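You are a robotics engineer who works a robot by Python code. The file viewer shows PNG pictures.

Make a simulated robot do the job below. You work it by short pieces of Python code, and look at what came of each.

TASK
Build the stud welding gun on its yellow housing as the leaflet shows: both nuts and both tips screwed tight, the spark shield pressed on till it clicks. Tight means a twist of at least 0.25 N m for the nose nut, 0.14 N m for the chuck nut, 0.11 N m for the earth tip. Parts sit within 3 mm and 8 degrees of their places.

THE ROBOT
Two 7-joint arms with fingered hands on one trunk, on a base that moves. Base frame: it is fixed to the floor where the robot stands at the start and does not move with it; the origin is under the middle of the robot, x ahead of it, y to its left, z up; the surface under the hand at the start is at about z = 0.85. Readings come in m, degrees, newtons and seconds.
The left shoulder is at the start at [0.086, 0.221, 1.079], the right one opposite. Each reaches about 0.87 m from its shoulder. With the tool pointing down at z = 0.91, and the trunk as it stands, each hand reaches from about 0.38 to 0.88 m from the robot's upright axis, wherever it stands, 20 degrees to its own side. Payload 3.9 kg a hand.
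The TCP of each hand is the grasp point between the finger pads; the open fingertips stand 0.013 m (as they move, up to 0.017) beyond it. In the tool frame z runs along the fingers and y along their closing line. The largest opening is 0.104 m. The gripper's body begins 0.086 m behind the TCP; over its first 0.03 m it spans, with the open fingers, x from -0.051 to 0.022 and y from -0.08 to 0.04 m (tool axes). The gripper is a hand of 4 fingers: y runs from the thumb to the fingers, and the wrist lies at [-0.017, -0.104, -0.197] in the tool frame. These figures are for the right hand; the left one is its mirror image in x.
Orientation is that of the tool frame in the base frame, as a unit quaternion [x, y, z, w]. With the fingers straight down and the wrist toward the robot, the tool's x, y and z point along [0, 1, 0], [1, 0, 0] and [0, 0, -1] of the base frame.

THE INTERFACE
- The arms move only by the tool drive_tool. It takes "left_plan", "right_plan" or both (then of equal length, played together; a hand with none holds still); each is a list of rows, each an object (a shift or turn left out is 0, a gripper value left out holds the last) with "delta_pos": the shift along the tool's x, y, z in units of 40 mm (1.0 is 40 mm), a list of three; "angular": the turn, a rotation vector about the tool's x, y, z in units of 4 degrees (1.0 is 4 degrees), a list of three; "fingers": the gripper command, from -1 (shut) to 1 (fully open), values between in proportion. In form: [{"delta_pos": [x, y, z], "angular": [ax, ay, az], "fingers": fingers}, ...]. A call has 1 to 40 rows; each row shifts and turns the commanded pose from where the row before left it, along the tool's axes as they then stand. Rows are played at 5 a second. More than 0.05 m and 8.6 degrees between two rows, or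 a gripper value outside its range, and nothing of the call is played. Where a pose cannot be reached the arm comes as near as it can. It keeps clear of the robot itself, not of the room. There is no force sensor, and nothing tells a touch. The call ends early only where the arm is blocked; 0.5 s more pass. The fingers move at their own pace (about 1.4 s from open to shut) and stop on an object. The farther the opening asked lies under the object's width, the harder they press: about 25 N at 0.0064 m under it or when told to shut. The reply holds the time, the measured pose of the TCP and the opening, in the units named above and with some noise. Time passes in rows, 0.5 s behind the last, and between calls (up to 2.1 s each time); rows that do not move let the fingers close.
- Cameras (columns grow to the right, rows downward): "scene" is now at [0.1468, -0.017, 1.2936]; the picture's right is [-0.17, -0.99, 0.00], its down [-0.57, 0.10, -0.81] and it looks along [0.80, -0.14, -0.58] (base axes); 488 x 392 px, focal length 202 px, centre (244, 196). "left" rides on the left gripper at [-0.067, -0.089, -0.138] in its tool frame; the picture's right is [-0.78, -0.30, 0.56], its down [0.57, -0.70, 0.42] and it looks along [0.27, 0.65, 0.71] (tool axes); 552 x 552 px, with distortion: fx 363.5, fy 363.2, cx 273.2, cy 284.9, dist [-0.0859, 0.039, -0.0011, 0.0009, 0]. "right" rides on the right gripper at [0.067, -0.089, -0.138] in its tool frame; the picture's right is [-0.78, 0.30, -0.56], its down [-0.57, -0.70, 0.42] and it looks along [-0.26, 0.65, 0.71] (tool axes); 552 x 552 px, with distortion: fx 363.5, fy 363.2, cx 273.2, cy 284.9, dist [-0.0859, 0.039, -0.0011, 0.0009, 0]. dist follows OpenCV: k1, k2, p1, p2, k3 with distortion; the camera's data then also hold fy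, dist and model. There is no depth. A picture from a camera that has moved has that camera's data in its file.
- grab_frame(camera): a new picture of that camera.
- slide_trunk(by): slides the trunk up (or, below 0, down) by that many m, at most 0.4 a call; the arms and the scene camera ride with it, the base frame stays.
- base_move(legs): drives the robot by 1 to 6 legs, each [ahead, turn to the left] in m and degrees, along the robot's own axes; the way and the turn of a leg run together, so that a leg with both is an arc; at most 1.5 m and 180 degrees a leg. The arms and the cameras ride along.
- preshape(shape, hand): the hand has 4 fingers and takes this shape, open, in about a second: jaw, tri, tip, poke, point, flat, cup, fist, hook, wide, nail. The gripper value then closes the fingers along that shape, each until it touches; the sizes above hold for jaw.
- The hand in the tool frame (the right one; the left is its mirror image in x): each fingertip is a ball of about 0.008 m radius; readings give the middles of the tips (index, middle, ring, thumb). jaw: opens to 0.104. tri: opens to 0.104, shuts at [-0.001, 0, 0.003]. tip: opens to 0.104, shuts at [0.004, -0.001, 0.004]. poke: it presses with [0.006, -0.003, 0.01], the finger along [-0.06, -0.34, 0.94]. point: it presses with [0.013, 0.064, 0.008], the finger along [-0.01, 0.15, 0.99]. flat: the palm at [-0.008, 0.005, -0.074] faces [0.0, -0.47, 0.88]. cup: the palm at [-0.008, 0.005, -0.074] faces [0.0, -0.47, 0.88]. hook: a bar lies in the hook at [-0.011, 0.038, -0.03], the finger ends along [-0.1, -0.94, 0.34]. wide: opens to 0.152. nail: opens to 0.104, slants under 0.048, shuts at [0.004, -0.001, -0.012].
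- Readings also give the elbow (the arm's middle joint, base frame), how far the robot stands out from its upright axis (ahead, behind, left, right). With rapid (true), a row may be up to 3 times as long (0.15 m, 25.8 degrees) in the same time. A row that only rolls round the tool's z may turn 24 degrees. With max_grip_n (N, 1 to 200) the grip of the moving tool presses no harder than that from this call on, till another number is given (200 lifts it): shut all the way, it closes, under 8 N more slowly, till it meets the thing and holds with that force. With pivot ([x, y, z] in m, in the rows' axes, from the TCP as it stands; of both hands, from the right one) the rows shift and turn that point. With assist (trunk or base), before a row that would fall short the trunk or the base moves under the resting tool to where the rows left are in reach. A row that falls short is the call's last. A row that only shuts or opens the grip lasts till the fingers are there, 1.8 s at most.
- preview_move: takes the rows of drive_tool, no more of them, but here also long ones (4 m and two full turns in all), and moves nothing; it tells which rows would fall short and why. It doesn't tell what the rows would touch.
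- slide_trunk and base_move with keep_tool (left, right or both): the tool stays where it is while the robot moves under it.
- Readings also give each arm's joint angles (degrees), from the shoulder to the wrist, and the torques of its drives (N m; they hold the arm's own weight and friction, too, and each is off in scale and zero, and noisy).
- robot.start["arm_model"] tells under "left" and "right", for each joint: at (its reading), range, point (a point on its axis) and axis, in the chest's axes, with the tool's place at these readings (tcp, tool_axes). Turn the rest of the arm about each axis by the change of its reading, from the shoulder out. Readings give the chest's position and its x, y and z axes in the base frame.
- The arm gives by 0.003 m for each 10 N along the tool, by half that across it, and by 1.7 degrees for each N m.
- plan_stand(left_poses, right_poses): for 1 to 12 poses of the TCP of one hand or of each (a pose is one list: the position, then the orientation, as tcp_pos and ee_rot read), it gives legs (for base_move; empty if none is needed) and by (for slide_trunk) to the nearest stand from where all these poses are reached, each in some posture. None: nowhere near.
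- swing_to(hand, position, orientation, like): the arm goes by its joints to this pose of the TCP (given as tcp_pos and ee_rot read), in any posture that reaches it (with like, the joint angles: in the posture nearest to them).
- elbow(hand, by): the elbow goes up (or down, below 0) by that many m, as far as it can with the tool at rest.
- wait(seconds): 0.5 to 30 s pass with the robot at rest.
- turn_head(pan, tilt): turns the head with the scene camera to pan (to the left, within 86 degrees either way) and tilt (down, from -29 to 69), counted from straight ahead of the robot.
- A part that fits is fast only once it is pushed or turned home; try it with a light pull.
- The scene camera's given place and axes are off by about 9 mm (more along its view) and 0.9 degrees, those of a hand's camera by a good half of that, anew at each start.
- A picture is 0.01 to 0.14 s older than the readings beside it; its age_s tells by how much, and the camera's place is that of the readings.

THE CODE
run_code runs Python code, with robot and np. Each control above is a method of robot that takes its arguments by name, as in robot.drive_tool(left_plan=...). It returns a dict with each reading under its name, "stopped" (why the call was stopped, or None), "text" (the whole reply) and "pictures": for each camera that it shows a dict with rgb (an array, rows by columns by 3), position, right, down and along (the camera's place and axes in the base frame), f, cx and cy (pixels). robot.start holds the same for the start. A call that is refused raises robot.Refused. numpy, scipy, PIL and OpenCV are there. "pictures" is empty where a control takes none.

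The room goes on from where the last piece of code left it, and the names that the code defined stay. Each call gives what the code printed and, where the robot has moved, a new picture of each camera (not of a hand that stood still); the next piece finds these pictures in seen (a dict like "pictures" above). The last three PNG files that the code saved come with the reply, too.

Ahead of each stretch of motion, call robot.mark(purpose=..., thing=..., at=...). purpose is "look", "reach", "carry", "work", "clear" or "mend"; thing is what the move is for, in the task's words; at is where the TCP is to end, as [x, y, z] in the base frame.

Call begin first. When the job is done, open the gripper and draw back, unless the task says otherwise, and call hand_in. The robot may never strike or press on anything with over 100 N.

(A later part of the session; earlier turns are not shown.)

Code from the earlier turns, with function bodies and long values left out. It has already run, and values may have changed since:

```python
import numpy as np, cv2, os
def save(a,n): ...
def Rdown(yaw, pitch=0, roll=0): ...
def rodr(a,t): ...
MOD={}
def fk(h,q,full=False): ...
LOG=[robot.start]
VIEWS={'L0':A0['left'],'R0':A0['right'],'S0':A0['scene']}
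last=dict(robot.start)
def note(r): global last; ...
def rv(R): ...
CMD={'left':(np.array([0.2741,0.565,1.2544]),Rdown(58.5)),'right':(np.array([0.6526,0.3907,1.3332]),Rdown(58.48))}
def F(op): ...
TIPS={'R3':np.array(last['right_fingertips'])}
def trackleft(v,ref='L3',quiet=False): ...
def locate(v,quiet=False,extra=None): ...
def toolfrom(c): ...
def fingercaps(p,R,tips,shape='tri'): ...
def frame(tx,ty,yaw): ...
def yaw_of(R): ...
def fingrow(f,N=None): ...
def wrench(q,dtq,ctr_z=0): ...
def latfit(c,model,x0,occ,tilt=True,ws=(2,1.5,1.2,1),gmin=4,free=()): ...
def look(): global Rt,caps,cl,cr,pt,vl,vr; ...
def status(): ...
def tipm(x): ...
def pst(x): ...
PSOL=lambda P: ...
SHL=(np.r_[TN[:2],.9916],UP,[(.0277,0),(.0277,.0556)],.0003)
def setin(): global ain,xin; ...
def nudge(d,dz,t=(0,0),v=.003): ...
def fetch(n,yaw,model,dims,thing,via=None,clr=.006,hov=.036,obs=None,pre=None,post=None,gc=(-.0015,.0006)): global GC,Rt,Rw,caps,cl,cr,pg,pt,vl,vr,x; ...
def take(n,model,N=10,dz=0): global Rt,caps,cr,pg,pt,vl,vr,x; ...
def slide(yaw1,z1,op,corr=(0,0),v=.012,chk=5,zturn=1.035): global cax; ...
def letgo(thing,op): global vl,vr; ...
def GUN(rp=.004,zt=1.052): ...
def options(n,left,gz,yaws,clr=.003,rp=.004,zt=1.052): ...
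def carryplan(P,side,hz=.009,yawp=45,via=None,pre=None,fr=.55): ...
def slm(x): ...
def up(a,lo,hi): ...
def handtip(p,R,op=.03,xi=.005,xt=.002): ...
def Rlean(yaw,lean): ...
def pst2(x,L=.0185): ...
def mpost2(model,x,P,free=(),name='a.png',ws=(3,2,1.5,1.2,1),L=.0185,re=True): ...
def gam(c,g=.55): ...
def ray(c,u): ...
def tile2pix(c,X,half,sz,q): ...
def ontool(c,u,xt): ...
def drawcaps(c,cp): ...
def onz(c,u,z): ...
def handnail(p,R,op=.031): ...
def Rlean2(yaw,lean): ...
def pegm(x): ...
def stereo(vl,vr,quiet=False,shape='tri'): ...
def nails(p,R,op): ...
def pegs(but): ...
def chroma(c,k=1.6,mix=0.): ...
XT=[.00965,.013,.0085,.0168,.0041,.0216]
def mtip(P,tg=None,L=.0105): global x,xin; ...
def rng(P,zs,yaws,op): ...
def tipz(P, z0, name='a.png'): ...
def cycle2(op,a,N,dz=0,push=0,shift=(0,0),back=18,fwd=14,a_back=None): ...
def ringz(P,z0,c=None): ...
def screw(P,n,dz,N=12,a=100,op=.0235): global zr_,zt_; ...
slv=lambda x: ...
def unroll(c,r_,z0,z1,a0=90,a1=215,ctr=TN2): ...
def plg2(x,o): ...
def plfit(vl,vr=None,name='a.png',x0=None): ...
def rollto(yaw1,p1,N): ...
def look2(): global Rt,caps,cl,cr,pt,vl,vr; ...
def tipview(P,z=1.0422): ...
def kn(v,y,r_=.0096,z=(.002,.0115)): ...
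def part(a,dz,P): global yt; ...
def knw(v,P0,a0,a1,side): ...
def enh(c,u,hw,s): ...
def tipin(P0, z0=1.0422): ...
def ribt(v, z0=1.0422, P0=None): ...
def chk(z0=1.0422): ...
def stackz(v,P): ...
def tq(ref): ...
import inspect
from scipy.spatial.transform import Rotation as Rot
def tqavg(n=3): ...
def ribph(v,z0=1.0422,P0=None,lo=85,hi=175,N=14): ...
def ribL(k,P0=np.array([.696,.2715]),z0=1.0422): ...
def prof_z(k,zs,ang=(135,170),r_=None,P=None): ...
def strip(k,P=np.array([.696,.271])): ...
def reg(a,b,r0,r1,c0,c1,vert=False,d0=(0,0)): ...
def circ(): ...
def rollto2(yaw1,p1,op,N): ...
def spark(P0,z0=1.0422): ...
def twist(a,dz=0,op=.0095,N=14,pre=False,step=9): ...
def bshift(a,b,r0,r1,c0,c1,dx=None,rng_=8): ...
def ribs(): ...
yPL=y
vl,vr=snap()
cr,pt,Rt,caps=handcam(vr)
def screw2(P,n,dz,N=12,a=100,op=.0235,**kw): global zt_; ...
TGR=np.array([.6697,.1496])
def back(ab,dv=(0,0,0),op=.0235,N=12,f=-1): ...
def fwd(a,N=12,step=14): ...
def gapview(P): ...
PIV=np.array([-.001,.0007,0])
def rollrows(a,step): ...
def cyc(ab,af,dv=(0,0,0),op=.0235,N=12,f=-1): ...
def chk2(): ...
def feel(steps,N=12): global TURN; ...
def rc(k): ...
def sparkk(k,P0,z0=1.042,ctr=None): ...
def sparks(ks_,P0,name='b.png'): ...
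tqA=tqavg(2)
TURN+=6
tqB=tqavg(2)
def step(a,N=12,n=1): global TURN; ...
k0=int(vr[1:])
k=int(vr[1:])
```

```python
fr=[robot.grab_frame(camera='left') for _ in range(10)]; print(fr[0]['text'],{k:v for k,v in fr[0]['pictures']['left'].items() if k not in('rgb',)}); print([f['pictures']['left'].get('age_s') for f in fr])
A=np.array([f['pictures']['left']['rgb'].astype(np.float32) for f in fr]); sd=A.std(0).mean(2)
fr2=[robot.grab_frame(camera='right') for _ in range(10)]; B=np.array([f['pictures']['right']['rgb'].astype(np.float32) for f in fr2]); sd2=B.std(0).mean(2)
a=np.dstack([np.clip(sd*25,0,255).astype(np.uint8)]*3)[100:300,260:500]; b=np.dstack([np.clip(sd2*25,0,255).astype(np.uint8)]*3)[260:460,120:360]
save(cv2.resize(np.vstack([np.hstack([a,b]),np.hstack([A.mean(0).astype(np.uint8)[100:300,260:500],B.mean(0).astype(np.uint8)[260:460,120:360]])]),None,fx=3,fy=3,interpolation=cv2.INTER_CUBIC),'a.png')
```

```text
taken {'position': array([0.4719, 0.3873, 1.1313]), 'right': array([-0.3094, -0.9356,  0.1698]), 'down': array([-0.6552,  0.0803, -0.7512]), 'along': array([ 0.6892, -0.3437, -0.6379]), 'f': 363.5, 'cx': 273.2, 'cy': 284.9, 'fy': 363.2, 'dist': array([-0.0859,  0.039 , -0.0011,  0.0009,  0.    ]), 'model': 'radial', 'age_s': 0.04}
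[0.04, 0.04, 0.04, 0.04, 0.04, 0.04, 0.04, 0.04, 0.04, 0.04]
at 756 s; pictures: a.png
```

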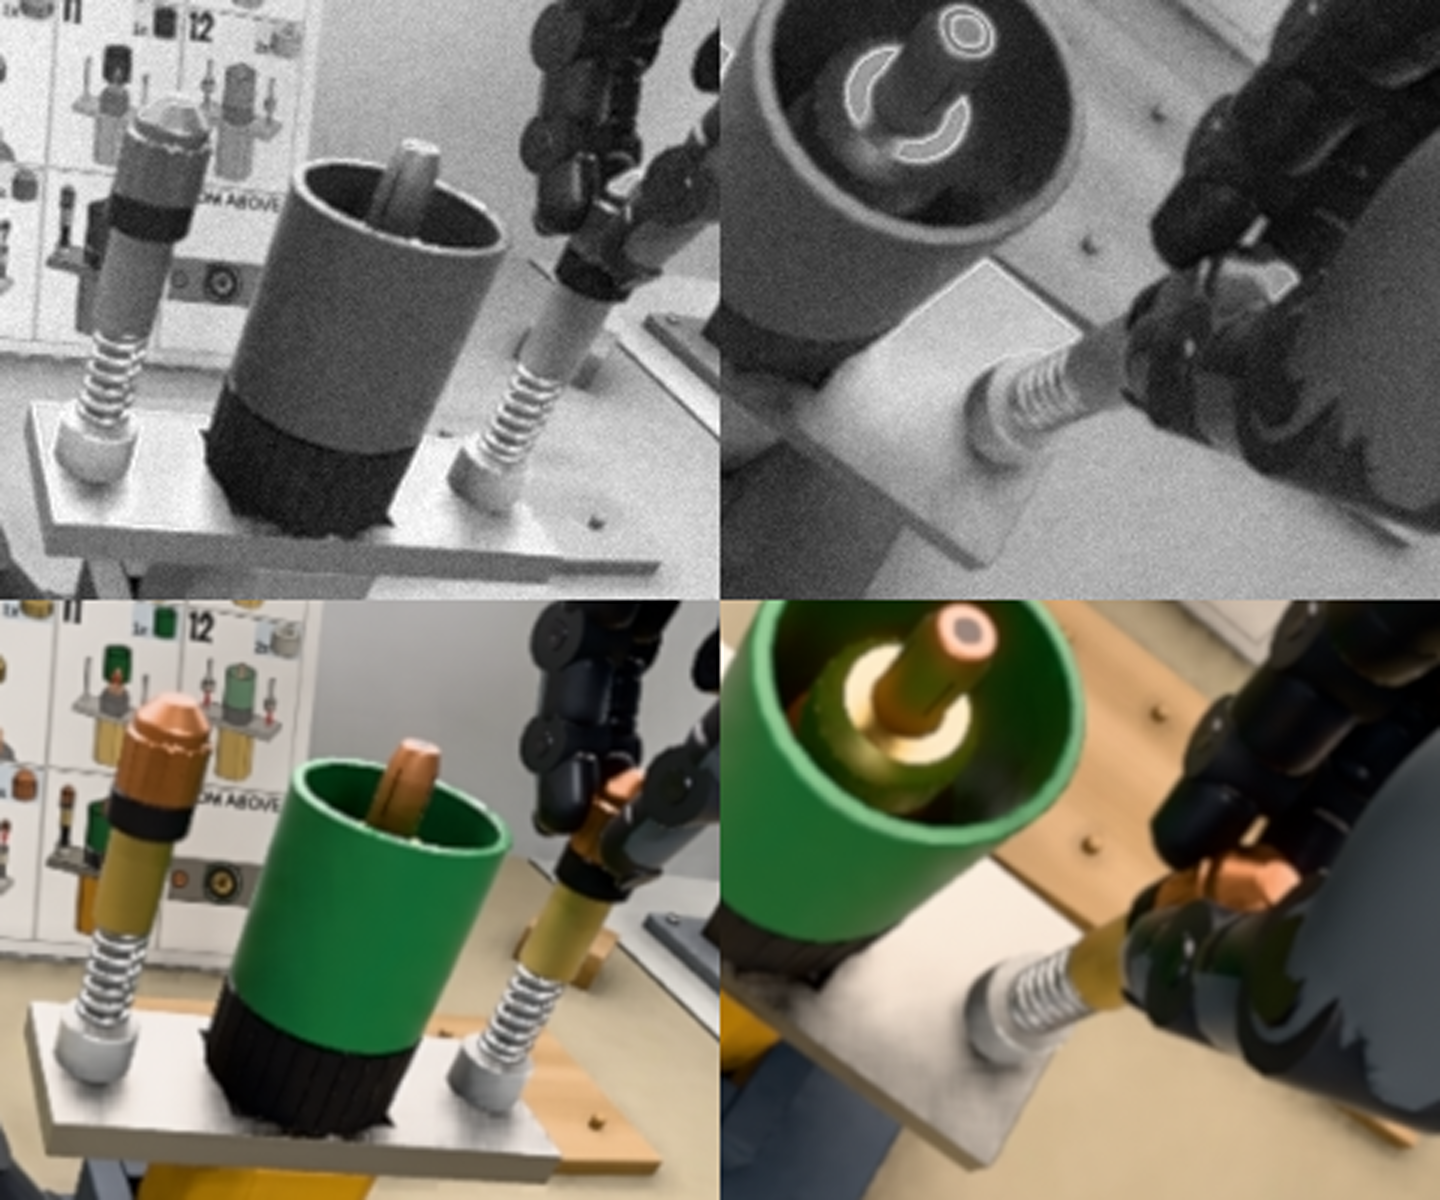

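```python
ims=[];sp_=[]
KS=[240,241,243,246,248,250,253,257,260,265,272,274,276]
for k in KS:
    S=strip(k); im=np.ascontiguousarray(np.clip(S,0,255).astype(np.uint8)); cv2.putText(im,str(k),(3,14),0,.5,(255,0,0),1); ims.append(im)
save(np.hstack(ims),'a.png')
def sparkL(k):
    c1=trackleft('L%d'%k,quiet=True)
    a,l1,i2=latfit(chroma(c1),tipm,np.r_[.696,.271,1.0422,0,0,XT],([SHL],[]),ws=(3,2,1.5,1.2,1),tilt=False)
    u=unroll(c1,.0096,a[2]+.0005,a[2]+.0165,90,220,ctr=a[:2]).mean(2)[:60,:1290]; un=u/(cv2.GaussianBlur(u,(0,0),sigmaX=90,sigmaY=1)+3)
    im=np.ascontiguousarray(np.clip(128+(un-.97)*900,0,255).astype(np.uint8)); cv2.putText(im,'%d z %.2f'%(k,a[2]*1e3),(3,50),0,.6,255,2); return im
save(np.dstack([np.vstack([sparkL(k) for k in [235]+KS[1:]])]*3),'b.png')
```

```text
at 756 s; pictures: a.png, b.png
```

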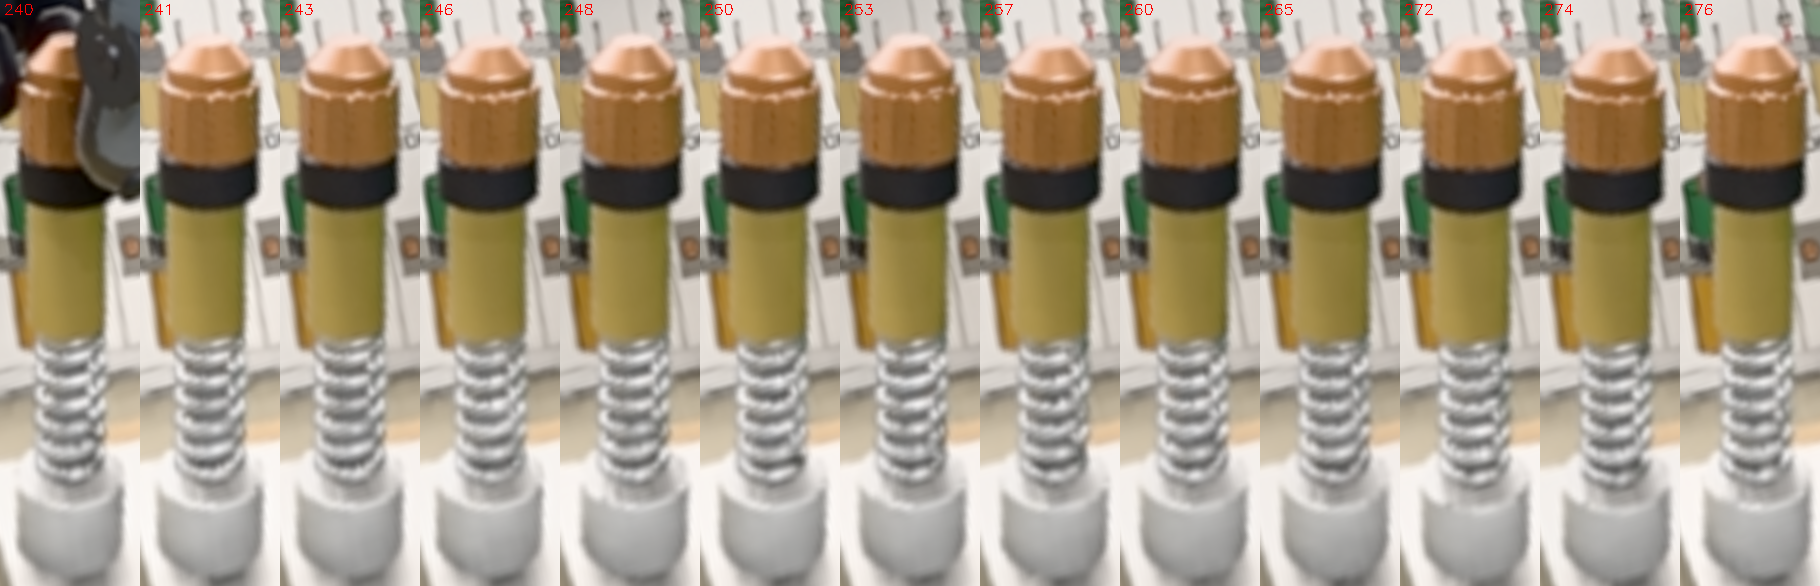

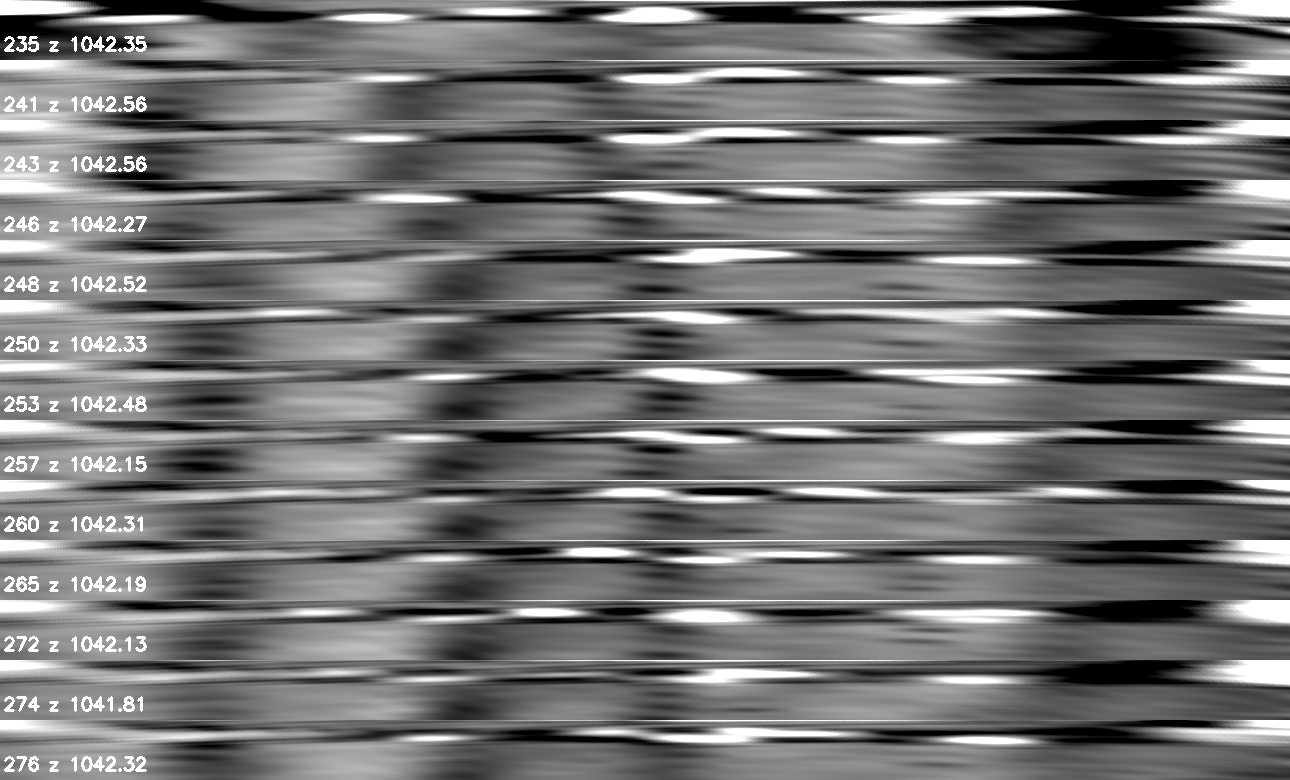

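```python
tqB=tqavg(3); look2(); status(); print(circ()); pB,RB_=pt.copy(),Rt.copy(); kB=int(vr[1:])
robot.mark(purpose='clear',thing='earth tip',at=CMD['right'][0].tolist())
fingrow(F(.0245),N=12); tqC=tqavg(3); look2(); status(); kC=int(vr[1:])
print('spring back mm (tool)',np.round(Rt.T@(pB-pt)*1e3,2),'deg',np.round(np.degrees(Rt.T@rv(RB_@Rt.T)),3))
wrench(last['right_joint angles'],tqB-tqC)
sparks([275,kB,kC],TGR); save(np.hstack([enh(gam(VIEWS['R%d'%j],.7),np.array([290,362]),44,5) for j in (276,kB,kC)]),'a.png')
```

```text
tq [ 8.47  6.98  6.81 -1.65  0.12  1.25  0.02] j7 [ 0.04  0.04  0.01 -0.03] tips [[8.7, 9.6, 2.8], [-10.8, 14.0, 4.0], [1.8, -12.8, 3.4]]
tool-cmd [-0.09  1.39  1.15] [ 0.06 -0.31  0.3 ]
  t 757.2 tips x [  8.7 -10.6   1.6] y [  9.6  14.3 -12.6] yaw lag 0.30 tq [-1.27, 0.17, 1.11, -0.03] dz 1.2
(array([-3.5,  1.3]), np.float64(6.8))
tq [ 8.79  5.71  7.14 -1.48  0.02  0.21  0.08] j7 [0.05 0.08 0.1  0.08] tips [[8.2, 21.1, 4.0], [-10.7, 19.9, 4.2], [0.1, -21.9, 2.6]]
tool-cmd [-0.7  -0.12  2.03] [ 0.09 -0.28  0.46]
  t 760.7 tips x [  8.2 -10.7   0.1] y [ 21.1  19.9 -21.9] yaw lag 0.46 tq [-1.53, 0.03, 0.2, 0.08] dz 2.0
spring back mm (tool) [1.55 0.48 0.88] deg [-0.036 -0.034  0.162]
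axis.z [-0.29  0.88 -0.28 -0.95  0.31  0.56  0.8 ] wrench [-3.9   0.25 -2.51 -0.01 -0.03  0.08] sd [0.83 0.82 1.55 0.1  0.1  0.09]
at 761 s; pictures: scene, right, b.png, a.png
```

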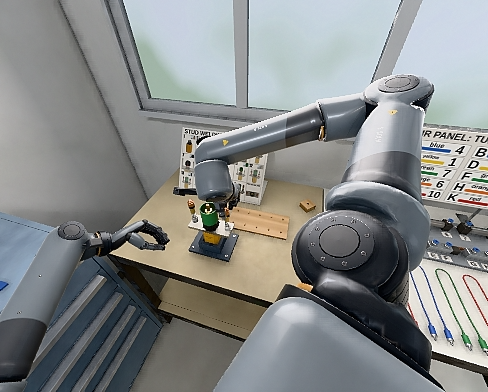

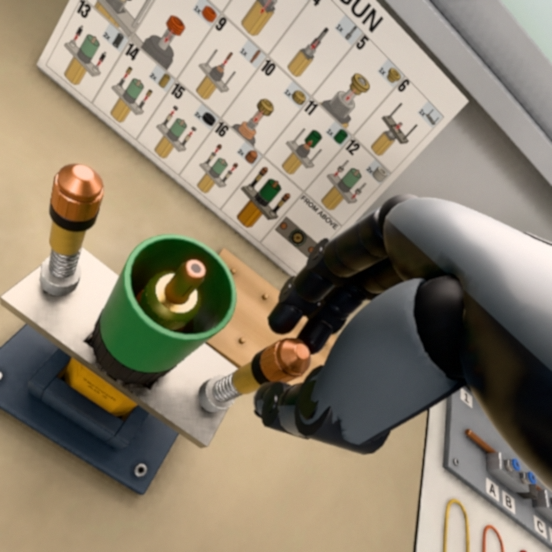

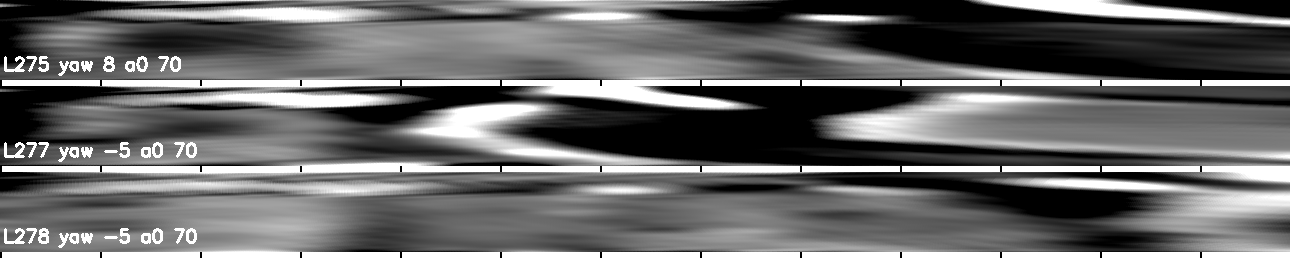

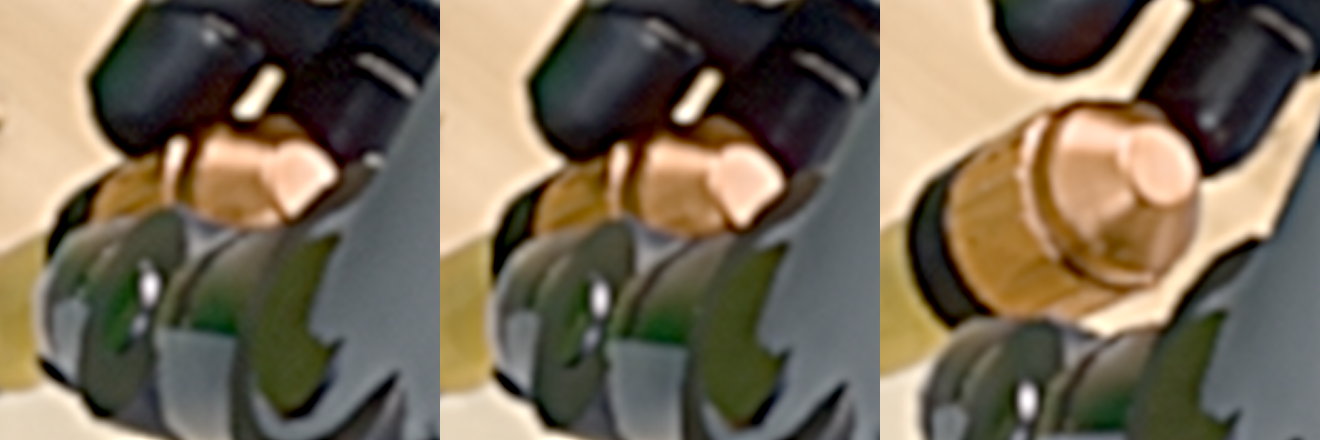

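```python
for i in range(200,216):
    l=LOG[i]; print(i,l['right_shape'],l['right_opening'],np.round(np.array(l['right_fingertips'])*1e3,1).tolist())
print(sorted(set(l['right_shape'] for l in LOG if 'right_shape' in l)))
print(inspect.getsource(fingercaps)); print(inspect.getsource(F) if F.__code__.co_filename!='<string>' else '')
y=plfit(vl,vr,name=None,x0=yPL); yPL=y
```

```text
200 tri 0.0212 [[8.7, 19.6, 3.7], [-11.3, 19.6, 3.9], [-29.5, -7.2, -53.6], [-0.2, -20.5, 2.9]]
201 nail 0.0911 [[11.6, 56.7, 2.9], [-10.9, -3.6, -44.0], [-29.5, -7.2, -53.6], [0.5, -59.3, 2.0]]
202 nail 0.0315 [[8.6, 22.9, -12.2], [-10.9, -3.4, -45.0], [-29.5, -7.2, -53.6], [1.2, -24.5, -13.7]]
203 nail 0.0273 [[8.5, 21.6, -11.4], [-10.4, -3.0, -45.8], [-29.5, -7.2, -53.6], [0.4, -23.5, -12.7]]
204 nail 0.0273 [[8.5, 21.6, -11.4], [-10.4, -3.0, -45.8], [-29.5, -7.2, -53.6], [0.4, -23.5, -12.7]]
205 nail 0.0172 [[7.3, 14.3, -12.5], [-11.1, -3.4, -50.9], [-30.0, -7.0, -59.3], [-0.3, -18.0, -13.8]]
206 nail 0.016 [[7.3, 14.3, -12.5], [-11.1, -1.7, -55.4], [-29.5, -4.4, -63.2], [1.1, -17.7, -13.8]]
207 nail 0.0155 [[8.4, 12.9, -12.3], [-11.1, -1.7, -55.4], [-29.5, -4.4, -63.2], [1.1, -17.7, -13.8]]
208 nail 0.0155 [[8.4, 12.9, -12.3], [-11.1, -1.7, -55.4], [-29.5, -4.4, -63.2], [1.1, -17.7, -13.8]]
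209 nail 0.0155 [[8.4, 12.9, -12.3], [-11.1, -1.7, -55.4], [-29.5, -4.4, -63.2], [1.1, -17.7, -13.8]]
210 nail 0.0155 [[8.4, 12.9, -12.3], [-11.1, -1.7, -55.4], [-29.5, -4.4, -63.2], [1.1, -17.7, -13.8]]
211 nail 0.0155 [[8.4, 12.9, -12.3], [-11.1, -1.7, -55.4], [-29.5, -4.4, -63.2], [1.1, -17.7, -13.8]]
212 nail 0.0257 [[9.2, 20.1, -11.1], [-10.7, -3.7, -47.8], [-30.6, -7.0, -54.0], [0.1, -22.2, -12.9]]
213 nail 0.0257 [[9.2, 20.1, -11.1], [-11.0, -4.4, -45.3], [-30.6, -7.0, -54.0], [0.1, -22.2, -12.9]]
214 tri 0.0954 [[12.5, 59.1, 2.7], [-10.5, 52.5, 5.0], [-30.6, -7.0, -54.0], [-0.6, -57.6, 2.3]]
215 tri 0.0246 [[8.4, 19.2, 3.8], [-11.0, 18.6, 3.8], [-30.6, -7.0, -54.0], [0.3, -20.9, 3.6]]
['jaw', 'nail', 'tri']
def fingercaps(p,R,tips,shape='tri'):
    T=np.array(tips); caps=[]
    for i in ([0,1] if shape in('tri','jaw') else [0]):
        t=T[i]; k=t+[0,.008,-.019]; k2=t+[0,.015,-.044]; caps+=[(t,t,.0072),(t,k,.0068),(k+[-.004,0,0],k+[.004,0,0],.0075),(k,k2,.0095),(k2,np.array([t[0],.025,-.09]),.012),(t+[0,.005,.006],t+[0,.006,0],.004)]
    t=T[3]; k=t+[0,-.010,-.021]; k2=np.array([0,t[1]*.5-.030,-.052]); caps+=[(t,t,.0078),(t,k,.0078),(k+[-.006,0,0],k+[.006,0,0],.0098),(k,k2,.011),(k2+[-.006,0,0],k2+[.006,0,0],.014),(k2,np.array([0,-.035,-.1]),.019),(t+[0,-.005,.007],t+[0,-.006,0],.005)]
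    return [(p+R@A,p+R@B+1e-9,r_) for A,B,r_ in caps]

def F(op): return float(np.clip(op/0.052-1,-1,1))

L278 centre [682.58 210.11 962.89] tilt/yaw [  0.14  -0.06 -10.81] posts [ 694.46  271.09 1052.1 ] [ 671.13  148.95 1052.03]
at 761 s; pictures: none, as the robot has not moved
```

```python
am=robot.start['arm_model']['right']; print(am.keys() if isinstance(am,dict) else type(am)); print({k:(np.shape(v) if not isinstance(v,dict) else v.keys()) for k,v in MOD['right'].items()})
for i,l in enumerate(LOG):
    if i>=262 and 'right_fingertips' in l: print(i,l['time'],l['right_opening'],end=' | ')
```

```text
dict_keys(['at', 'range', 'point', 'axis', 'slides', 'tcp', 'tool_axes'])
{'at': (7,), 'rng': (7, 2), 'pt': (7, 3), 'ax': (7, 3), 'tcp': (3,), 'R': (3, 3)}
262 649.6 0.0084 | 263 650.7 0.0089 | 264 652.1 0.023 | 265 655.1 0.0216 | 266 656.4 0.0216 | 267 657.7 0.009 | 268 661.0 0.0094 | 269 661.8 0.0094 | 270 662.5 0.0094 | 271 663.4 0.0114 | 272 664.1 0.0116 | 273 667.0 0.0098 | 274 673.2 0.0092 | 275 677.4 0.0113 | 276 679.7 0.0103 | 277 685.7 0.0112 | 278 691.7 0.0108 | 279 697.8 0.01 | 280 704.0 0.012 | 281 709.9 0.012 | 282 714.4 0.0107 | 283 717.0 0.0107 | 284 723.1 0.0108 | 285 727.3 0.0118 | 286 729.6 0.0112 | 287 730.6 0.0111 | 288 731.6 0.0112 | 289 732.7 0.0112 | 290 737.6 0.0119 | 291 738.7 0.0118 | 292 739.7 0.0105 | 293 740.6 0.0103 | 294 741.5 0.0101 | 295 742.5 0.01 | 296 743.0 0.0101 | 297 743.8 0.0102 | 298 744.3 0.0102 | 299 748.6 0.0102 | 300 749.7 0.0097 | 301 750.2 0.0099 | 302 750.7 0.01 | 303 751.5 0.0099 | 304 752.0 0.0099 | 305 752.6 0.01 | 306 753.8 0.01 | 307 754.3 0.0101 | 308 755.2 0.01 | 309 755.7 0.0096 | 310 756.2 0.0097 | 311 756.7 0.0097 | 312 757.2 0.0097 | 313 759.1 0.0262 | 314 759.7 0.0262 | 315 760.2 0.0262 | 316 760.7 0.0262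 |
at 761 s; pictures: none, as the robot has not moved
```

```python
def links(q):
    m=MOD['right']; R=np.eye(3); t=np.zeros(3); P=[];A=[];RR=[]
    for i in range(7):
        P.append(R@m['pt'][i]+t); A.append(R@m['ax'][i])
        Ri=rodr(m['ax'][i],q[i]-m['at'][i]); ti=m['pt'][i]-Ri@m['pt'][i]
        t=R@ti+t; R=R@Ri; RR.append(R)
    return np.array(P),np.array(A),RR
def gfeat(q):
    P,A,RR=links(np.radians(q)); z=np.array([0,0,9.81]); Y=np.zeros((7,28+7))
    for j in range(7):
        for k in range(j,7):
            Y[j,4*k]=A[j]@np.cross(P[k]-P[j],z)
            for c in range(3): Y[j,4*k+1+c]=A[j]@np.cross(RR[k][:,c],z)
        Y[j,28+j]=1
    return Y
free=[]
for i,l in enumerate(LOG):
    if 'right_joint torques' not in l: continue
    p=np.array(l['right_tcp_pos']); T=np.array(l['right_fingertips'])*1e3
    if l['right_shape']!='tri': 
        if p[2]>1.07 or (p[2]>.885 and p[0]>.75): free.append(i)
        continue
    a,b,c=T[0,:2],T[1,:2],T[3,:2]; o=np.linalg.solve(2*np.array([b-a,c-a]),[b@b-a@a,c@c-a@a]); rr=np.linalg.norm(a-o)-8
    if p[2]>1.068 or (p[2]>.885 and p[0]>.75) or (i>140 and rr>9.4): free.append(i)
SDJ=np.array([.5,.5,.45,.3,.15,.13,.04])
Y=np.array([gfeat(LOG[i]['right_joint angles']) for i in free]); TQ=np.array([LOG[i]['right_joint torques'] for i in free])
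sc=np.ones(7); pr=np.r_[np.tile([3,.3,.3,.3],7),SDJ*3]
for it in range(8):
    M=np.r_[(Y*sc[None,:,None]/SDJ[None,:,None]).reshape(-1,35),np.diag(1/pr)]; th=np.linalg.lstsq(M,np.r_[(TQ/SDJ).ravel(),np.zeros(35)],rcond=None)[0]
    G=Y@th; sc=((G*TQ).sum(0)/SDJ**2+400)/((G*G).sum(0)/SDJ**2+400)
res=TQ-G*sc; print(len(free),'scale',np.round(sc,3),'sd',np.round(res.std(0),3)); print(np.round(np.corrcoef(res.T),2))
CRES=np.cov(res.T)
def wr(q,tq_,c=(-.0015,.0005,.003),n=1,show_=True):
    p,Rt_,P,A=fk('right',np.radians(q),True); pc=p+Rt_@np.array(c)
    J=np.r_[Rt_.T@np.cross(A,pc-P).T,Rt_.T@A.T]; d=np.array(tq_)/sc-gfeat(q)@th
    W=np.linalg.inv(np.linalg.cholesky(CRES)); pr=np.array([8,8,8,.03,.03,5])
    M=np.r_[W@J.T,np.diag(1/pr)]; w=np.linalg.lstsq(M,np.r_[W@d,np.zeros(6)],rcond=None)[0]
    return w,np.sqrt(np.diag(np.linalg.inv(M.T@M)))
for i in [77,78,79,80]+list(range(120,132))+list(range(222,len(LOG))):
    l=LOG[i]; w,sd=wr(l['right_joint angles'],l['right_joint torques']); T=np.array(l['right_fingertips'])*1e3
    print(i,'yaw %4.0f'%yaw_of(Rot.from_quat(l['right_ee_rot']).as_matrix()),'op %.0f'%(l['right_opening']*1e3),'F',np.round(w[:3],1),'Mz %.2f'%w[5],'thumb x %.1f'%T[3,0])
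print(sd)
```

```text
96 scale [0.998 1.008 0.995 1.005 1.004 0.973 1.001] sd [0.389 0.425 0.36  0.237 0.059 0.08  0.039]
[[ 1.    0.6   0.63 -0.13 -0.01 -0.01  0.19]
 [ 0.6   1.    0.47  0.18  0.04 -0.15  0.27]
 [ 0.63  0.47  1.   -0.35 -0.17 -0.29  0.42]
 [-0.13  0.18 -0.35  1.    0.07  0.12 -0.01]
 [-0.01  0.04 -0.17  0.07  1.   -0.1  -0.61]
 [-0.01 -0.15 -0.29  0.12 -0.1   1.   -0.11]
 [ 0.19  0.27  0.42 -0.01 -0.61 -0.11  1.  ]]
77 yaw  -26 op 46 F [ 0.9 -2.2  0.5] Mz 0.07 thumb x -1.4
78 yaw  -26 op 45 F [-2.8 -0.2 -0.1] Mz 0.42 thumb x -4.2
79 yaw  -34 op 43 F [-3.1  0.2 -2.4] Mz 0.67 thumb x -3.4
80 yaw  -35 op 58 F [ 0.2 -0.3  0.1] Mz -0.05 thumb x -2.0
120 yaw  -50 op 19 F [-0.3  1.9  0.5] Mz -0.10 thumb x -0.2
121 yaw  -50 op 21 F [ 0.9  1.3 -1.2] Mz -0.03 thumb x -0.2
122 yaw  -60 op 19 F [ 1.4  1.4 -3.1] Mz 0.00 thumb x -0.6
123 yaw  -60 op 16 F [ 0.2 -0.1  0.4] Mz 0.04 thumb x -2.3
124 yaw  -60 op 19 F [ 0.1  2.1 -1.4] Mz -0.07 thumb x -1.0
125 yaw  -60 op 16 F [-0.5  2.1 -0.8] Mz -0.07 thumb x -0.8
126 yaw  -60 op 16 F [ 1.1  0.6 -1. ] Mz -0.02 thumb x -1.3
127 yaw  -60 op 17 F [ 1.7  1.5 -0.9] Mz -0.09 thumb x 0.1
128 yaw  -59 op 19 F [ 2.1  2.4 -2. ] Mz 0.17 thumb x -2.9
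129 yaw  -59 op 19 F [ 2.7  2.7 -1.1] Mz 0.17 thumb x -2.2
130 yaw  -66 op 19 F [ 3.4  2.7 -1.6] Mz 0.28 thumb x -2.2
131 yaw  -66 op 39 F [0.1 0.3 0.3] Mz 0.00 thumb x 0.2
222 yaw  -45 op 11 F [-1.4  1.2  1.1] Mz 0.03 thumb x 0.9
223 yaw  -45 op 9 F [-2.2 -0.4  0.5] Mz -0.05 thumb x -0.1
224 yaw  -45 op 10 F [-1.8 -0.3 -2. ] Mz 0.03 thumb x 0.8
225 yaw  -45 op 10 F [-1.7  0.5 -1.1] Mz -0.07 thumb x -1.8
226 yaw  -45 op 12 F [-1.4 -1.4 -1.7] Mz -0.02 thumb x 0.1
227 yaw  -45 op 10 F [-1.7 -1.8 -0.9] Mz 0.02 thumb x 0.1
228 yaw  -45 op 10 F [ 0.9  0.5 -1.2] Mz 0.04 thumb x -1.5
229 yaw  -45 op 8 F [ 0.9  0.8 -2.4] Mz -0.02 thumb x -1.5
230 yaw  -45 op 9 F [-0.8  1.3 -1.9] Mz 0.03 thumb x -0.3
231 yaw  -45 op 10 F [-2.5  0.7 -0.6] Mz -0.04 thumb x 1.1
232 yaw  -45 op 12 F [ 0.6 -0.5 -0.6] Mz 0.03 thumb x 0.0
233 yaw  -45 op 1 F [-2.6  3.1  3.6] Mz -0.07 thumb x 4.8
234 yaw  -45 op 5 F [-9.8  0.   6.7] Mz 0.09 thumb x 1.2
235 yaw  -45 op 0 F [-5.1  4.7  8.2] Mz 0.16 thumb x -0.1
236 yaw  -45 op 25 F [ 0.1 -0.1  0.7] Mz -0.07 thumb x -0.2
237 yaw   55 op 8 F [-0.5  5.   1.7] Mz -0.03 thumb x 1.2
238 yaw   55 op 24 F [-0.  -0.7 -0.8] Mz 0.01 thumb x -0.5
239 yaw   55 op 11 F [1.5 0.9 2.3] Mz 0.07 thumb x 0.5
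240 yaw   10 op 10 F [3.7 8.  6.4] Mz 0.14 thumb x 1.4
241 yaw   10 op 25 F [-0.3 -0.4 -0.7] Mz -0.06 thumb x 0.8
242 yaw   10 op 25 F [-0.1 -0.2 -0.5] Mz 0.01 thumb x 0.0
243 yaw   10 op 12 F [0.7 2.  1.7] Mz 0.01 thumb x -0.1
244 yaw   -2 op 10 F [ 3.   7.6 -0.1] Mz -0.02 thumb x 1.9
245 yaw   -3 op 24 F [-0.2  0.1  0.5] Mz -0.01 thumb x -0.4
246 yaw   49 op 11 F [-0.   0.2  0.5] Mz -0.04 thumb x -1.7
247 yaw    4 op 6 F [-1.4  1.2 -0.9] Mz 0.11 thumb x -2.2
248 yaw    4 op 26 F [-0.1 -0.3 -0.6] Mz -0.04 thumb x -1.0
249 yaw   50 op 15 F [ 0.  -0.3  0.2] Mz -0.02 thumb x 0.1
250 yaw   50 op 25 F [-0.1 -0.6 -0.1] Mz -0.00 thumb x 0.3
251 yaw   50 op 12 F [-0.3  2.7  2.6] Mz -0.08 thumb x 1.1
252 yaw   28 op 9 F [-1.1  1.9 -2. ] Mz 0.01 thumb x 0.0
253 yaw   28 op 7 F [ 0.   3.2 -0.4] Mz -0.03 thumb x 0.9
254 yaw   28 op 7 F [-0.   2.6 -1.5] Mz 0.00 thumb x -0.2
255 yaw   28 op 23 F [0.1 0.  0. ] Mz -0.03 thumb x 0.6
256 yaw   28 op 23 F [ 0.   0.  -0.2] Mz 0.01 thumb x 0.6
257 yaw   28 op 23 F [-0.3  0.1 -0.1] Mz -0.01 thumb x 0.6
258 yaw   55 op 12 F [-0.6  1.3 -0.3] Mz 0.05 thumb x -0.3
259 yaw   55 op 11 F [-0.6  0.6 -0.9] Mz 0.03 thumb x -0.2
260 yaw   55 op 12 F [-0.8  0.1 -0.7] Mz -0.02 thumb x -0.2
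261 yaw   16 op 11 F [-2.   0.6  0. ] Mz 0.01 thumb x -1.7
262 yaw   16 op 8 F [-2.1  0.8 -0.3] Mz 0.09 thumb x 0.3
263 yaw    0 op 9 F [-5.4  1.  -0.3] Mz 0.06 thumb x -0.7
264 yaw    0 op 23 F [-0.4 -0.1 -0.2] Mz -0.07 thumb x 0.2
265 yaw   30 op 22 F [-0.2 -0.4 -0.1] Mz -0.01 thumb x 0.1
266 yaw   30 op 22 F [ 0.1 -0.2 -0.2] Mz 0.04 thumb x 0.1
267 yaw   30 op 9 F [ 0.1  0.3 -0. ] Mz 0.04 thumb x 0.2
268 yaw   35 op 9 F [0.2 0.8 1.1] Mz 0.02 thumb x 0.2
269 yaw   35 op 9 F [-0.2  0.2 -0.2] Mz 0.03 thumb x 0.2
270 yaw   35 op 9 F [0.3 0.5 1.1] Mz 0.01 thumb x 0.2
271 yaw   35 op 11 F [-0.5  0.1  0.5] Mz -0.01 thumb x 0.7
272 yaw   35 op 12 F [-1.7 -1.9  0.6] Mz -0.06 thumb x 0.7
273 yaw  -55 op 10 F [-3.4  0.5  0.5] Mz 0.11 thumb x 0.0
274 yaw  -55 op 9 F [ 2.5 -1.6 -1.3] Mz 0.03 thumb x -0.8
275 yaw   45 op 11 F [0.9 0.5 2.5] Mz 0.00 thumb x 0.0
276 yaw  -55 op 10 F [ 1.7 -1.3 -0.2] Mz -0.03 thumb x 0.0
277 yaw  -55 op 11 F [-1.1  0.1 -0.7] Mz -0.07 thumb x 1.0
278 yaw  -55 op 11 F [-2.6  0.5 -0.7] Mz 0.08 thumb x -0.7
279 yaw  -55 op 10 F [1.1 0.7 0.9] Mz -0.06 thumb x -0.7
280 yaw  -55 op 12 F [-0.6  0.5 -0.2] Mz -0.01 thumb x -0.8
281 yaw  -55 op 12 F [-0.1  1.4 -1.3] Mz -0.05 thumb x 0.8
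282 yaw   45 op 11 F [-0.3 -0.2 -1.7] Mz 0.02 thumb x 0.0
283 yaw  -55 op 11 F [ 1.6  0.2 -2.6] Mz -0.05 thumb x 0.6
284 yaw  -55 op 11 F [-3.1  0.6 -1.3] Mz 0.08 thumb x -0.1
285 yaw   45 op 12 F [-0.4 -0.9 -0.9] Mz 0.01 thumb x -0.2
286 yaw    1 op 11 F [-0.7 -3.2 -1.4] Mz 0.02 thumb x -0.7
287 yaw  -18 op 11 F [-1.7 -2.  -2. ] Mz -0.02 thumb x 0.7
288 yaw  -36 op 11 F [-0.7 -1.9 -1.2] Mz 0.04 thumb x 0.7
289 yaw  -54 op 11 F [-1.3 -0.9 -2.2] Mz 0.05 thumb x 0.7
290 yaw   45 op 12 F [-2.3  0.7 -0. ] Mz 0.02 thumb x -0.1
291 yaw   25 op 12 F [-2.3  0.4 -1.7] Mz 0.03 thumb x -1.6
292 yaw    5 op 10 F [-2.5 -0.5  0.8] Mz -0.01 thumb x -0.5
293 yaw  -15 op 10 F [-3.6 -0.5  0.2] Mz 0.06 thumb x -0.5
294 yaw  -35 op 10 F [-4.   0.4  1. ] Mz 0.12 thumb x -0.5
295 yaw  -54 op 10 F [-3.4  1.2 -1. ] Mz 0.10 thumb x -1.2
296 yaw  -54 op 10 F [-2.9  1.2 -1.1] Mz 0.09 thumb x -0.6
297 yaw  -63 op 10 F [-3.8  1.4  0.4] Mz 0.18 thumb x -0.6
298 yaw  -63 op 10 F [-3.3  1.3  0.5] Mz 0.11 thumb x -0.6
299 yaw   45 op 10 F [ 1.9  0.2 -1. ] Mz 0.00 thumb x 0.2
300 yaw   25 op 10 F [ 0.1 -0.8 -2.5] Mz 0.11 thumb x -2.3
301 yaw   25 op 10 F [ 0.3 -0.3 -1.2] Mz 0.05 thumb x -2.3
302 yaw   25 op 10 F [ 0.3 -0.7 -1.7] Mz 0.10 thumb x -1.3
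303 yaw   20 op 10 F [-0.2 -0.9 -1. ] Mz 0.06 thumb x -1.3
304 yaw   20 op 10 F [-0.2 -1.5 -2.5] Mz 0.14 thumb x -1.3
305 yaw   20 op 10 F [ 0.4 -0.7 -0.7] Mz 0.09 thumb x -1.3
306 yaw    8 op 10 F [-1.8  1.3 -1.5] Mz 0.09 thumb x -1.3
307 yaw    8 op 10 F [-1.7  1.7 -1.4] Mz 0.12 thumb x -1.3
308 yaw   -4 op 10 F [-4.4  0.1 -3.4] Mz 0.19 thumb x 2.5
309 yaw   -4 op 10 F [-4.3  0.1 -3.7] Mz 0.13 thumb x 2.5
310 yaw   -4 op 10 F [-4.4  0.4 -3.1] Mz 0.13 thumb x 1.6
311 yaw   -5 op 10 F [-4.   0.3 -2.8] Mz 0.08 thumb x 1.6
312 yaw   -5 op 10 F [-4.  -0.2 -3.1] Mz 0.01 thumb x 1.6
313 yaw   -4 op 26 F [-0.  0. -0.] Mz -0.01 thumb x 0.1
314 yaw   -4 op 26 F [0.1 0.1 0.3] Mz 0.00 thumb x 0.1
315 yaw   -4 op 26 F [0.2 0.1 0.2] Mz 0.02 thumb x 0.1
316 yaw   -4 op 26 F [0.1 0.3 0.8] Mz 0.02 thumb x 0.1
[0.32529584 0.25821095 0.89129131 0.02966528 0.02986831 0.0362466 ]
at 761 s; pictures: none, as the robot has not moved
```

```python
Pn=(yPL[:3]+frame(*yPL[3:6])@[0,-yPL[11],yPL[13]])[:2]; print(Pn)
q=tipin(Pn,1.042)
p,R=CMD['right']; R1=Rdown(45); ax=p+R@PIV
# wanted: tip at tool (-1.0, 0.4) mm; the arm sits about (-0.8, +0.1, +1.5) mm off its command at this yaw
Pq=np.array([.6708,.1493]); p1=np.r_[Pq-(R1@[-.001,.0004,0])[:2]+[.0008,-.0001],1.0527]; dv=p1+R1@PIV-ax; print(dv*1e3)
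robot.mark(purpose='work',thing='earth tip',at=p1.tolist())
def rd(tag=''):
    w,_=wr(last['right_joint angles'],last['right_joint torques']); T=np.array(last['right_fingertips'])*1e3
    print(tag,last['time'],'F',np.round(w[:3],1),'Mz %.2f'%w[5],'circ',circ(),'tips',np.round(T[[0,1,3],:2],1).tolist(),'ring',round(T[2,2])); return w
ab=45-yaw_of(R); rows=rollrows(-ab,18)+[{'delta_pos':(R1.T@dv/.04).tolist()},{'fingers':-1}]
r=note(robot.drive_tool(right_plan=rows,max_grip_n=12,pivot=PIV.tolist())); CMD['right']=(p1,R1); rd()
for i in range(2): note(robot.wait(seconds=.6)); rd()
look2(); k1=int(vr[1:]); sparks([278,k1],Pq); save(np.hstack([enh(gam(VIEWS['R%d'%j],.7),np.array([290,362]),44,5) for j in (272,k1)]),'a.png')
```

```text
[0.67113146 0.1489535 ]
tip R [671.36 148.41] both [671.74 148.45] zL 1041.87 in tool R [-2.23  2.31 12.78] both [-2.16  2.68 12.79]
[ 1.32978057 -0.4408851  -0.05      ]
 763.5 F [-0.1 -0.  -1.2] Mz 0.04 circ (array([-0.8,  0.8]), np.float64(8.1)) tips [[8.0, 14.3], [-11.3, 13.0], [-1.6, -15.3]] ring -60
 764.1 F [-0.1  1.  -0.5] Mz 0.08 circ (array([-0.8,  0.8]), np.float64(8.1)) tips [[8.0, 14.3], [-11.3, 13.0], [-1.6, -15.3]] ring -63
 764.7 F [ 0.1  1.  -0.2] Mz 0.05 circ (array([-0.8,  0.8]), np.float64(8.1)) tips [[8.0, 14.3], [-11.3, 13.0], [-1.6, -15.3]] ring -63
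tool-cmd [-1.18  0.21  1.18] [ 0.   -0.11  0.26]
at 765 s; pictures: scene, right, b.png, a.png
```

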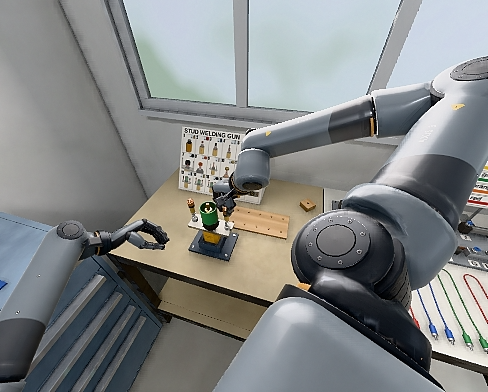

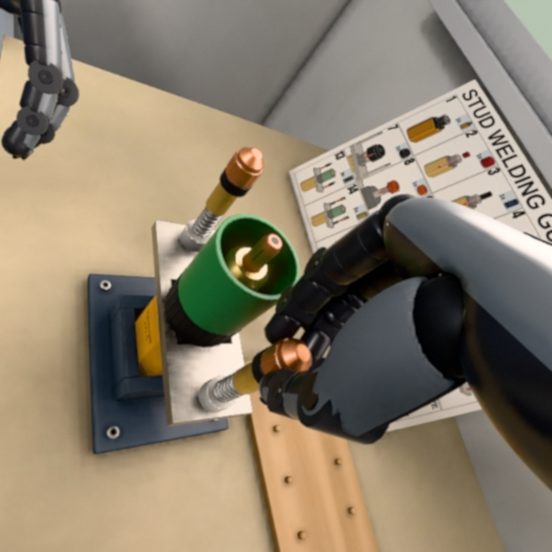

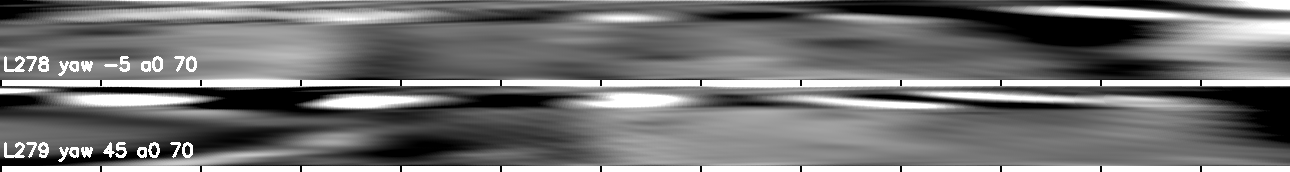

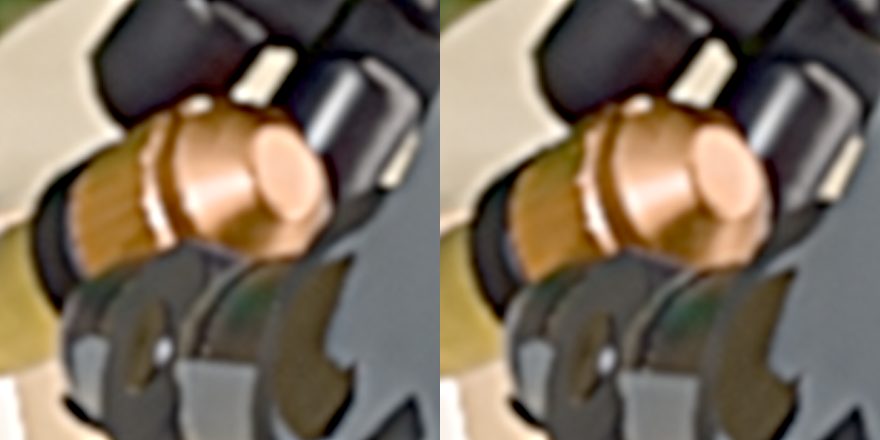

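```python
fingrow(-1,N=18); rd('N18')
KS=[k1]
if circ()[1]>6.3:
    for i in range(3):
        cyc(None,6,N=18); TURN+=6; w=rd('step'); look(); KS.append(int(vr[1:])); c,rr=circ()
        if w[5]>.22 or rr<6.0 or abs(c[0]+1.3)>2.2: break
sparks(KS,Pq); save(np.hstack([enh(gam(VIEWS['R%d'%j],.7),np.array([290,362]),44,5) for j in KS]),'a.png')
```

```text
N18 765.3 F [-0.2  0.2 -1.5] Mz 0.04 circ (array([-0.4,  0.8]), np.float64(6.9)) tips [[8.0, 13.1], [-10.7, 11.6], [-1.0, -14.1]] ring -65
step 766.0 F [-0.1  1.4 -0.1] Mz 0.15 circ (array([-0.4,  1. ]), np.float64(6.8)) tips [[8.0, 13.1], [-10.7, 11.6], [-1.5, -13.8]] ring -65
tool-cmd [-1.39  0.21  1.48] [ 0.1  -0.16  0.61]
step 766.8 F [ 0.1  0.7 -2.3] Mz 0.07 circ (array([-0.4,  1. ]), np.float64(6.8)) tips [[8.0, 13.1], [-10.7, 11.6], [-1.5, -13.8]] ring -65
tool-cmd [-1.19  0.27  1.8 ] [ 0.06 -0.03  0.63]
step 767.5 F [ 0.1  1.4 -2.5] Mz 0.19 circ (array([-0.4,  0.3]), np.float64(7.3)) tips [[8.0, 13.1], [-10.7, 11.6], [-2.4, -14.8]] ring -65
tool-cmd [-1.15  0.02  1.89] [ 0.04 -0.24  0.5 ]
at 768 s; pictures: scene, right, b.png, a.png
```

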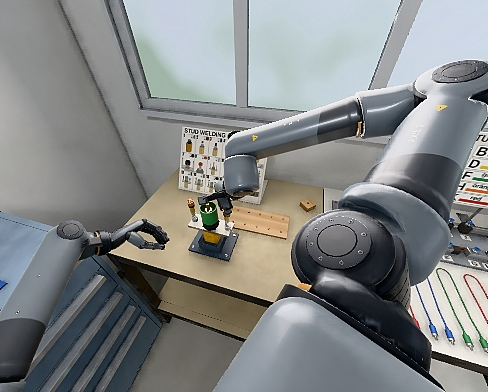

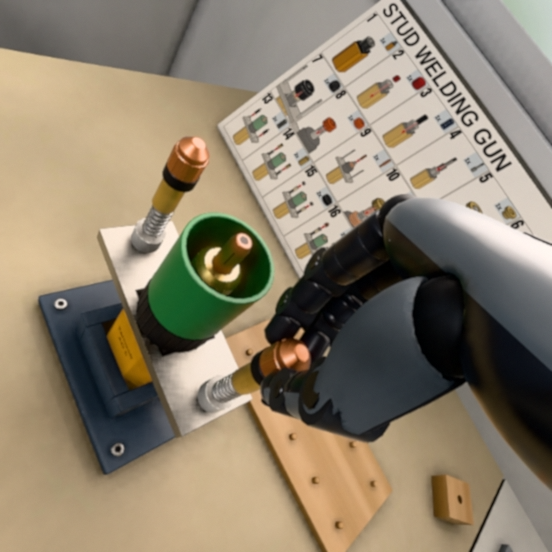

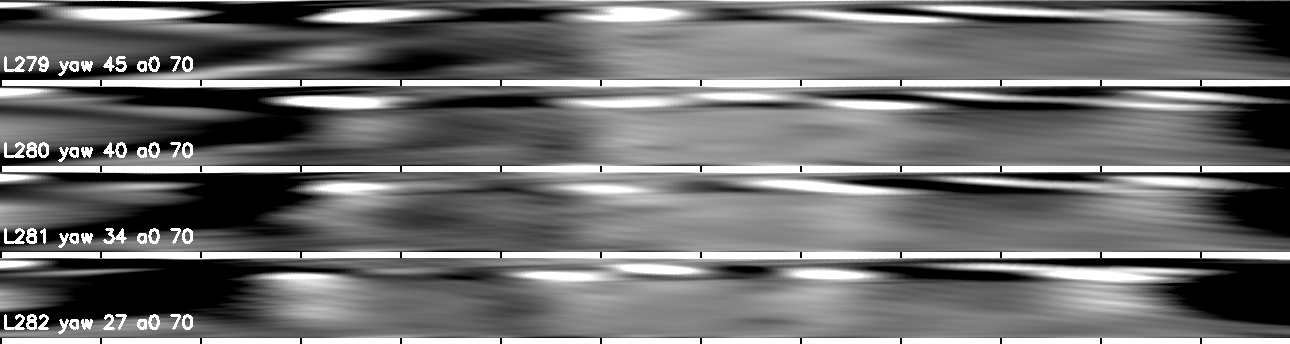

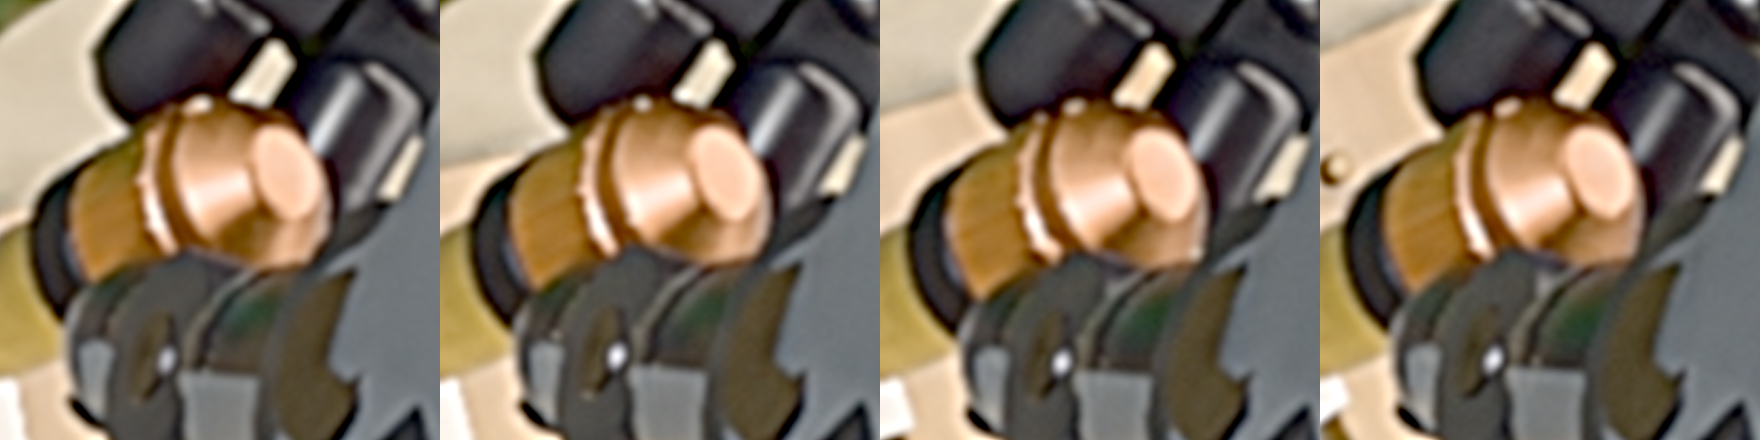

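```python
cyc(None,7,N=18); TURN+=7; ws=[rd('step')]
for i in range(2): note(robot.wait(seconds=.5)); ws.append(rd())
print('mean',np.round(np.mean(ws,0),2)); look2(); KS.append(int(vr[1:]))
sparks(KS,Pq); save(np.hstack([enh(gam(VIEWS['R%d'%j],.7),np.array([290,362]),44,5) for j in KS[-3:]]),'a.png')
```

```text
step 768.4 F [-0.6  1.  -0.3] Mz 0.10 circ (array([-1.3,  0.6]), np.float64(6.4)) tips [[7.9, 11.7], [-10.7, 11.6], [0.2, -13.7]] ring -65
 768.9 F [-0.9  0.9  0.8] Mz 0.13 circ (array([-1.3,  0.6]), np.float64(6.4)) tips [[7.9, 11.7], [-10.7, 11.6], [0.2, -13.7]] ring -65
 769.4 F [-1.1  1.   1.1] Mz 0.12 circ (array([-1.3,  0.5]), np.float64(6.5)) tips [[7.9, 11.7], [-10.7, 11.6], [1.0, -13.8]] ring -65
mean [-0.87  0.98  0.54  0.01  0.    0.12]
tool-cmd [-1.4   0.67  1.52] [ 0.07 -0.47  0.44]
at 769 s; pictures: scene, right, b.png, a.png
```

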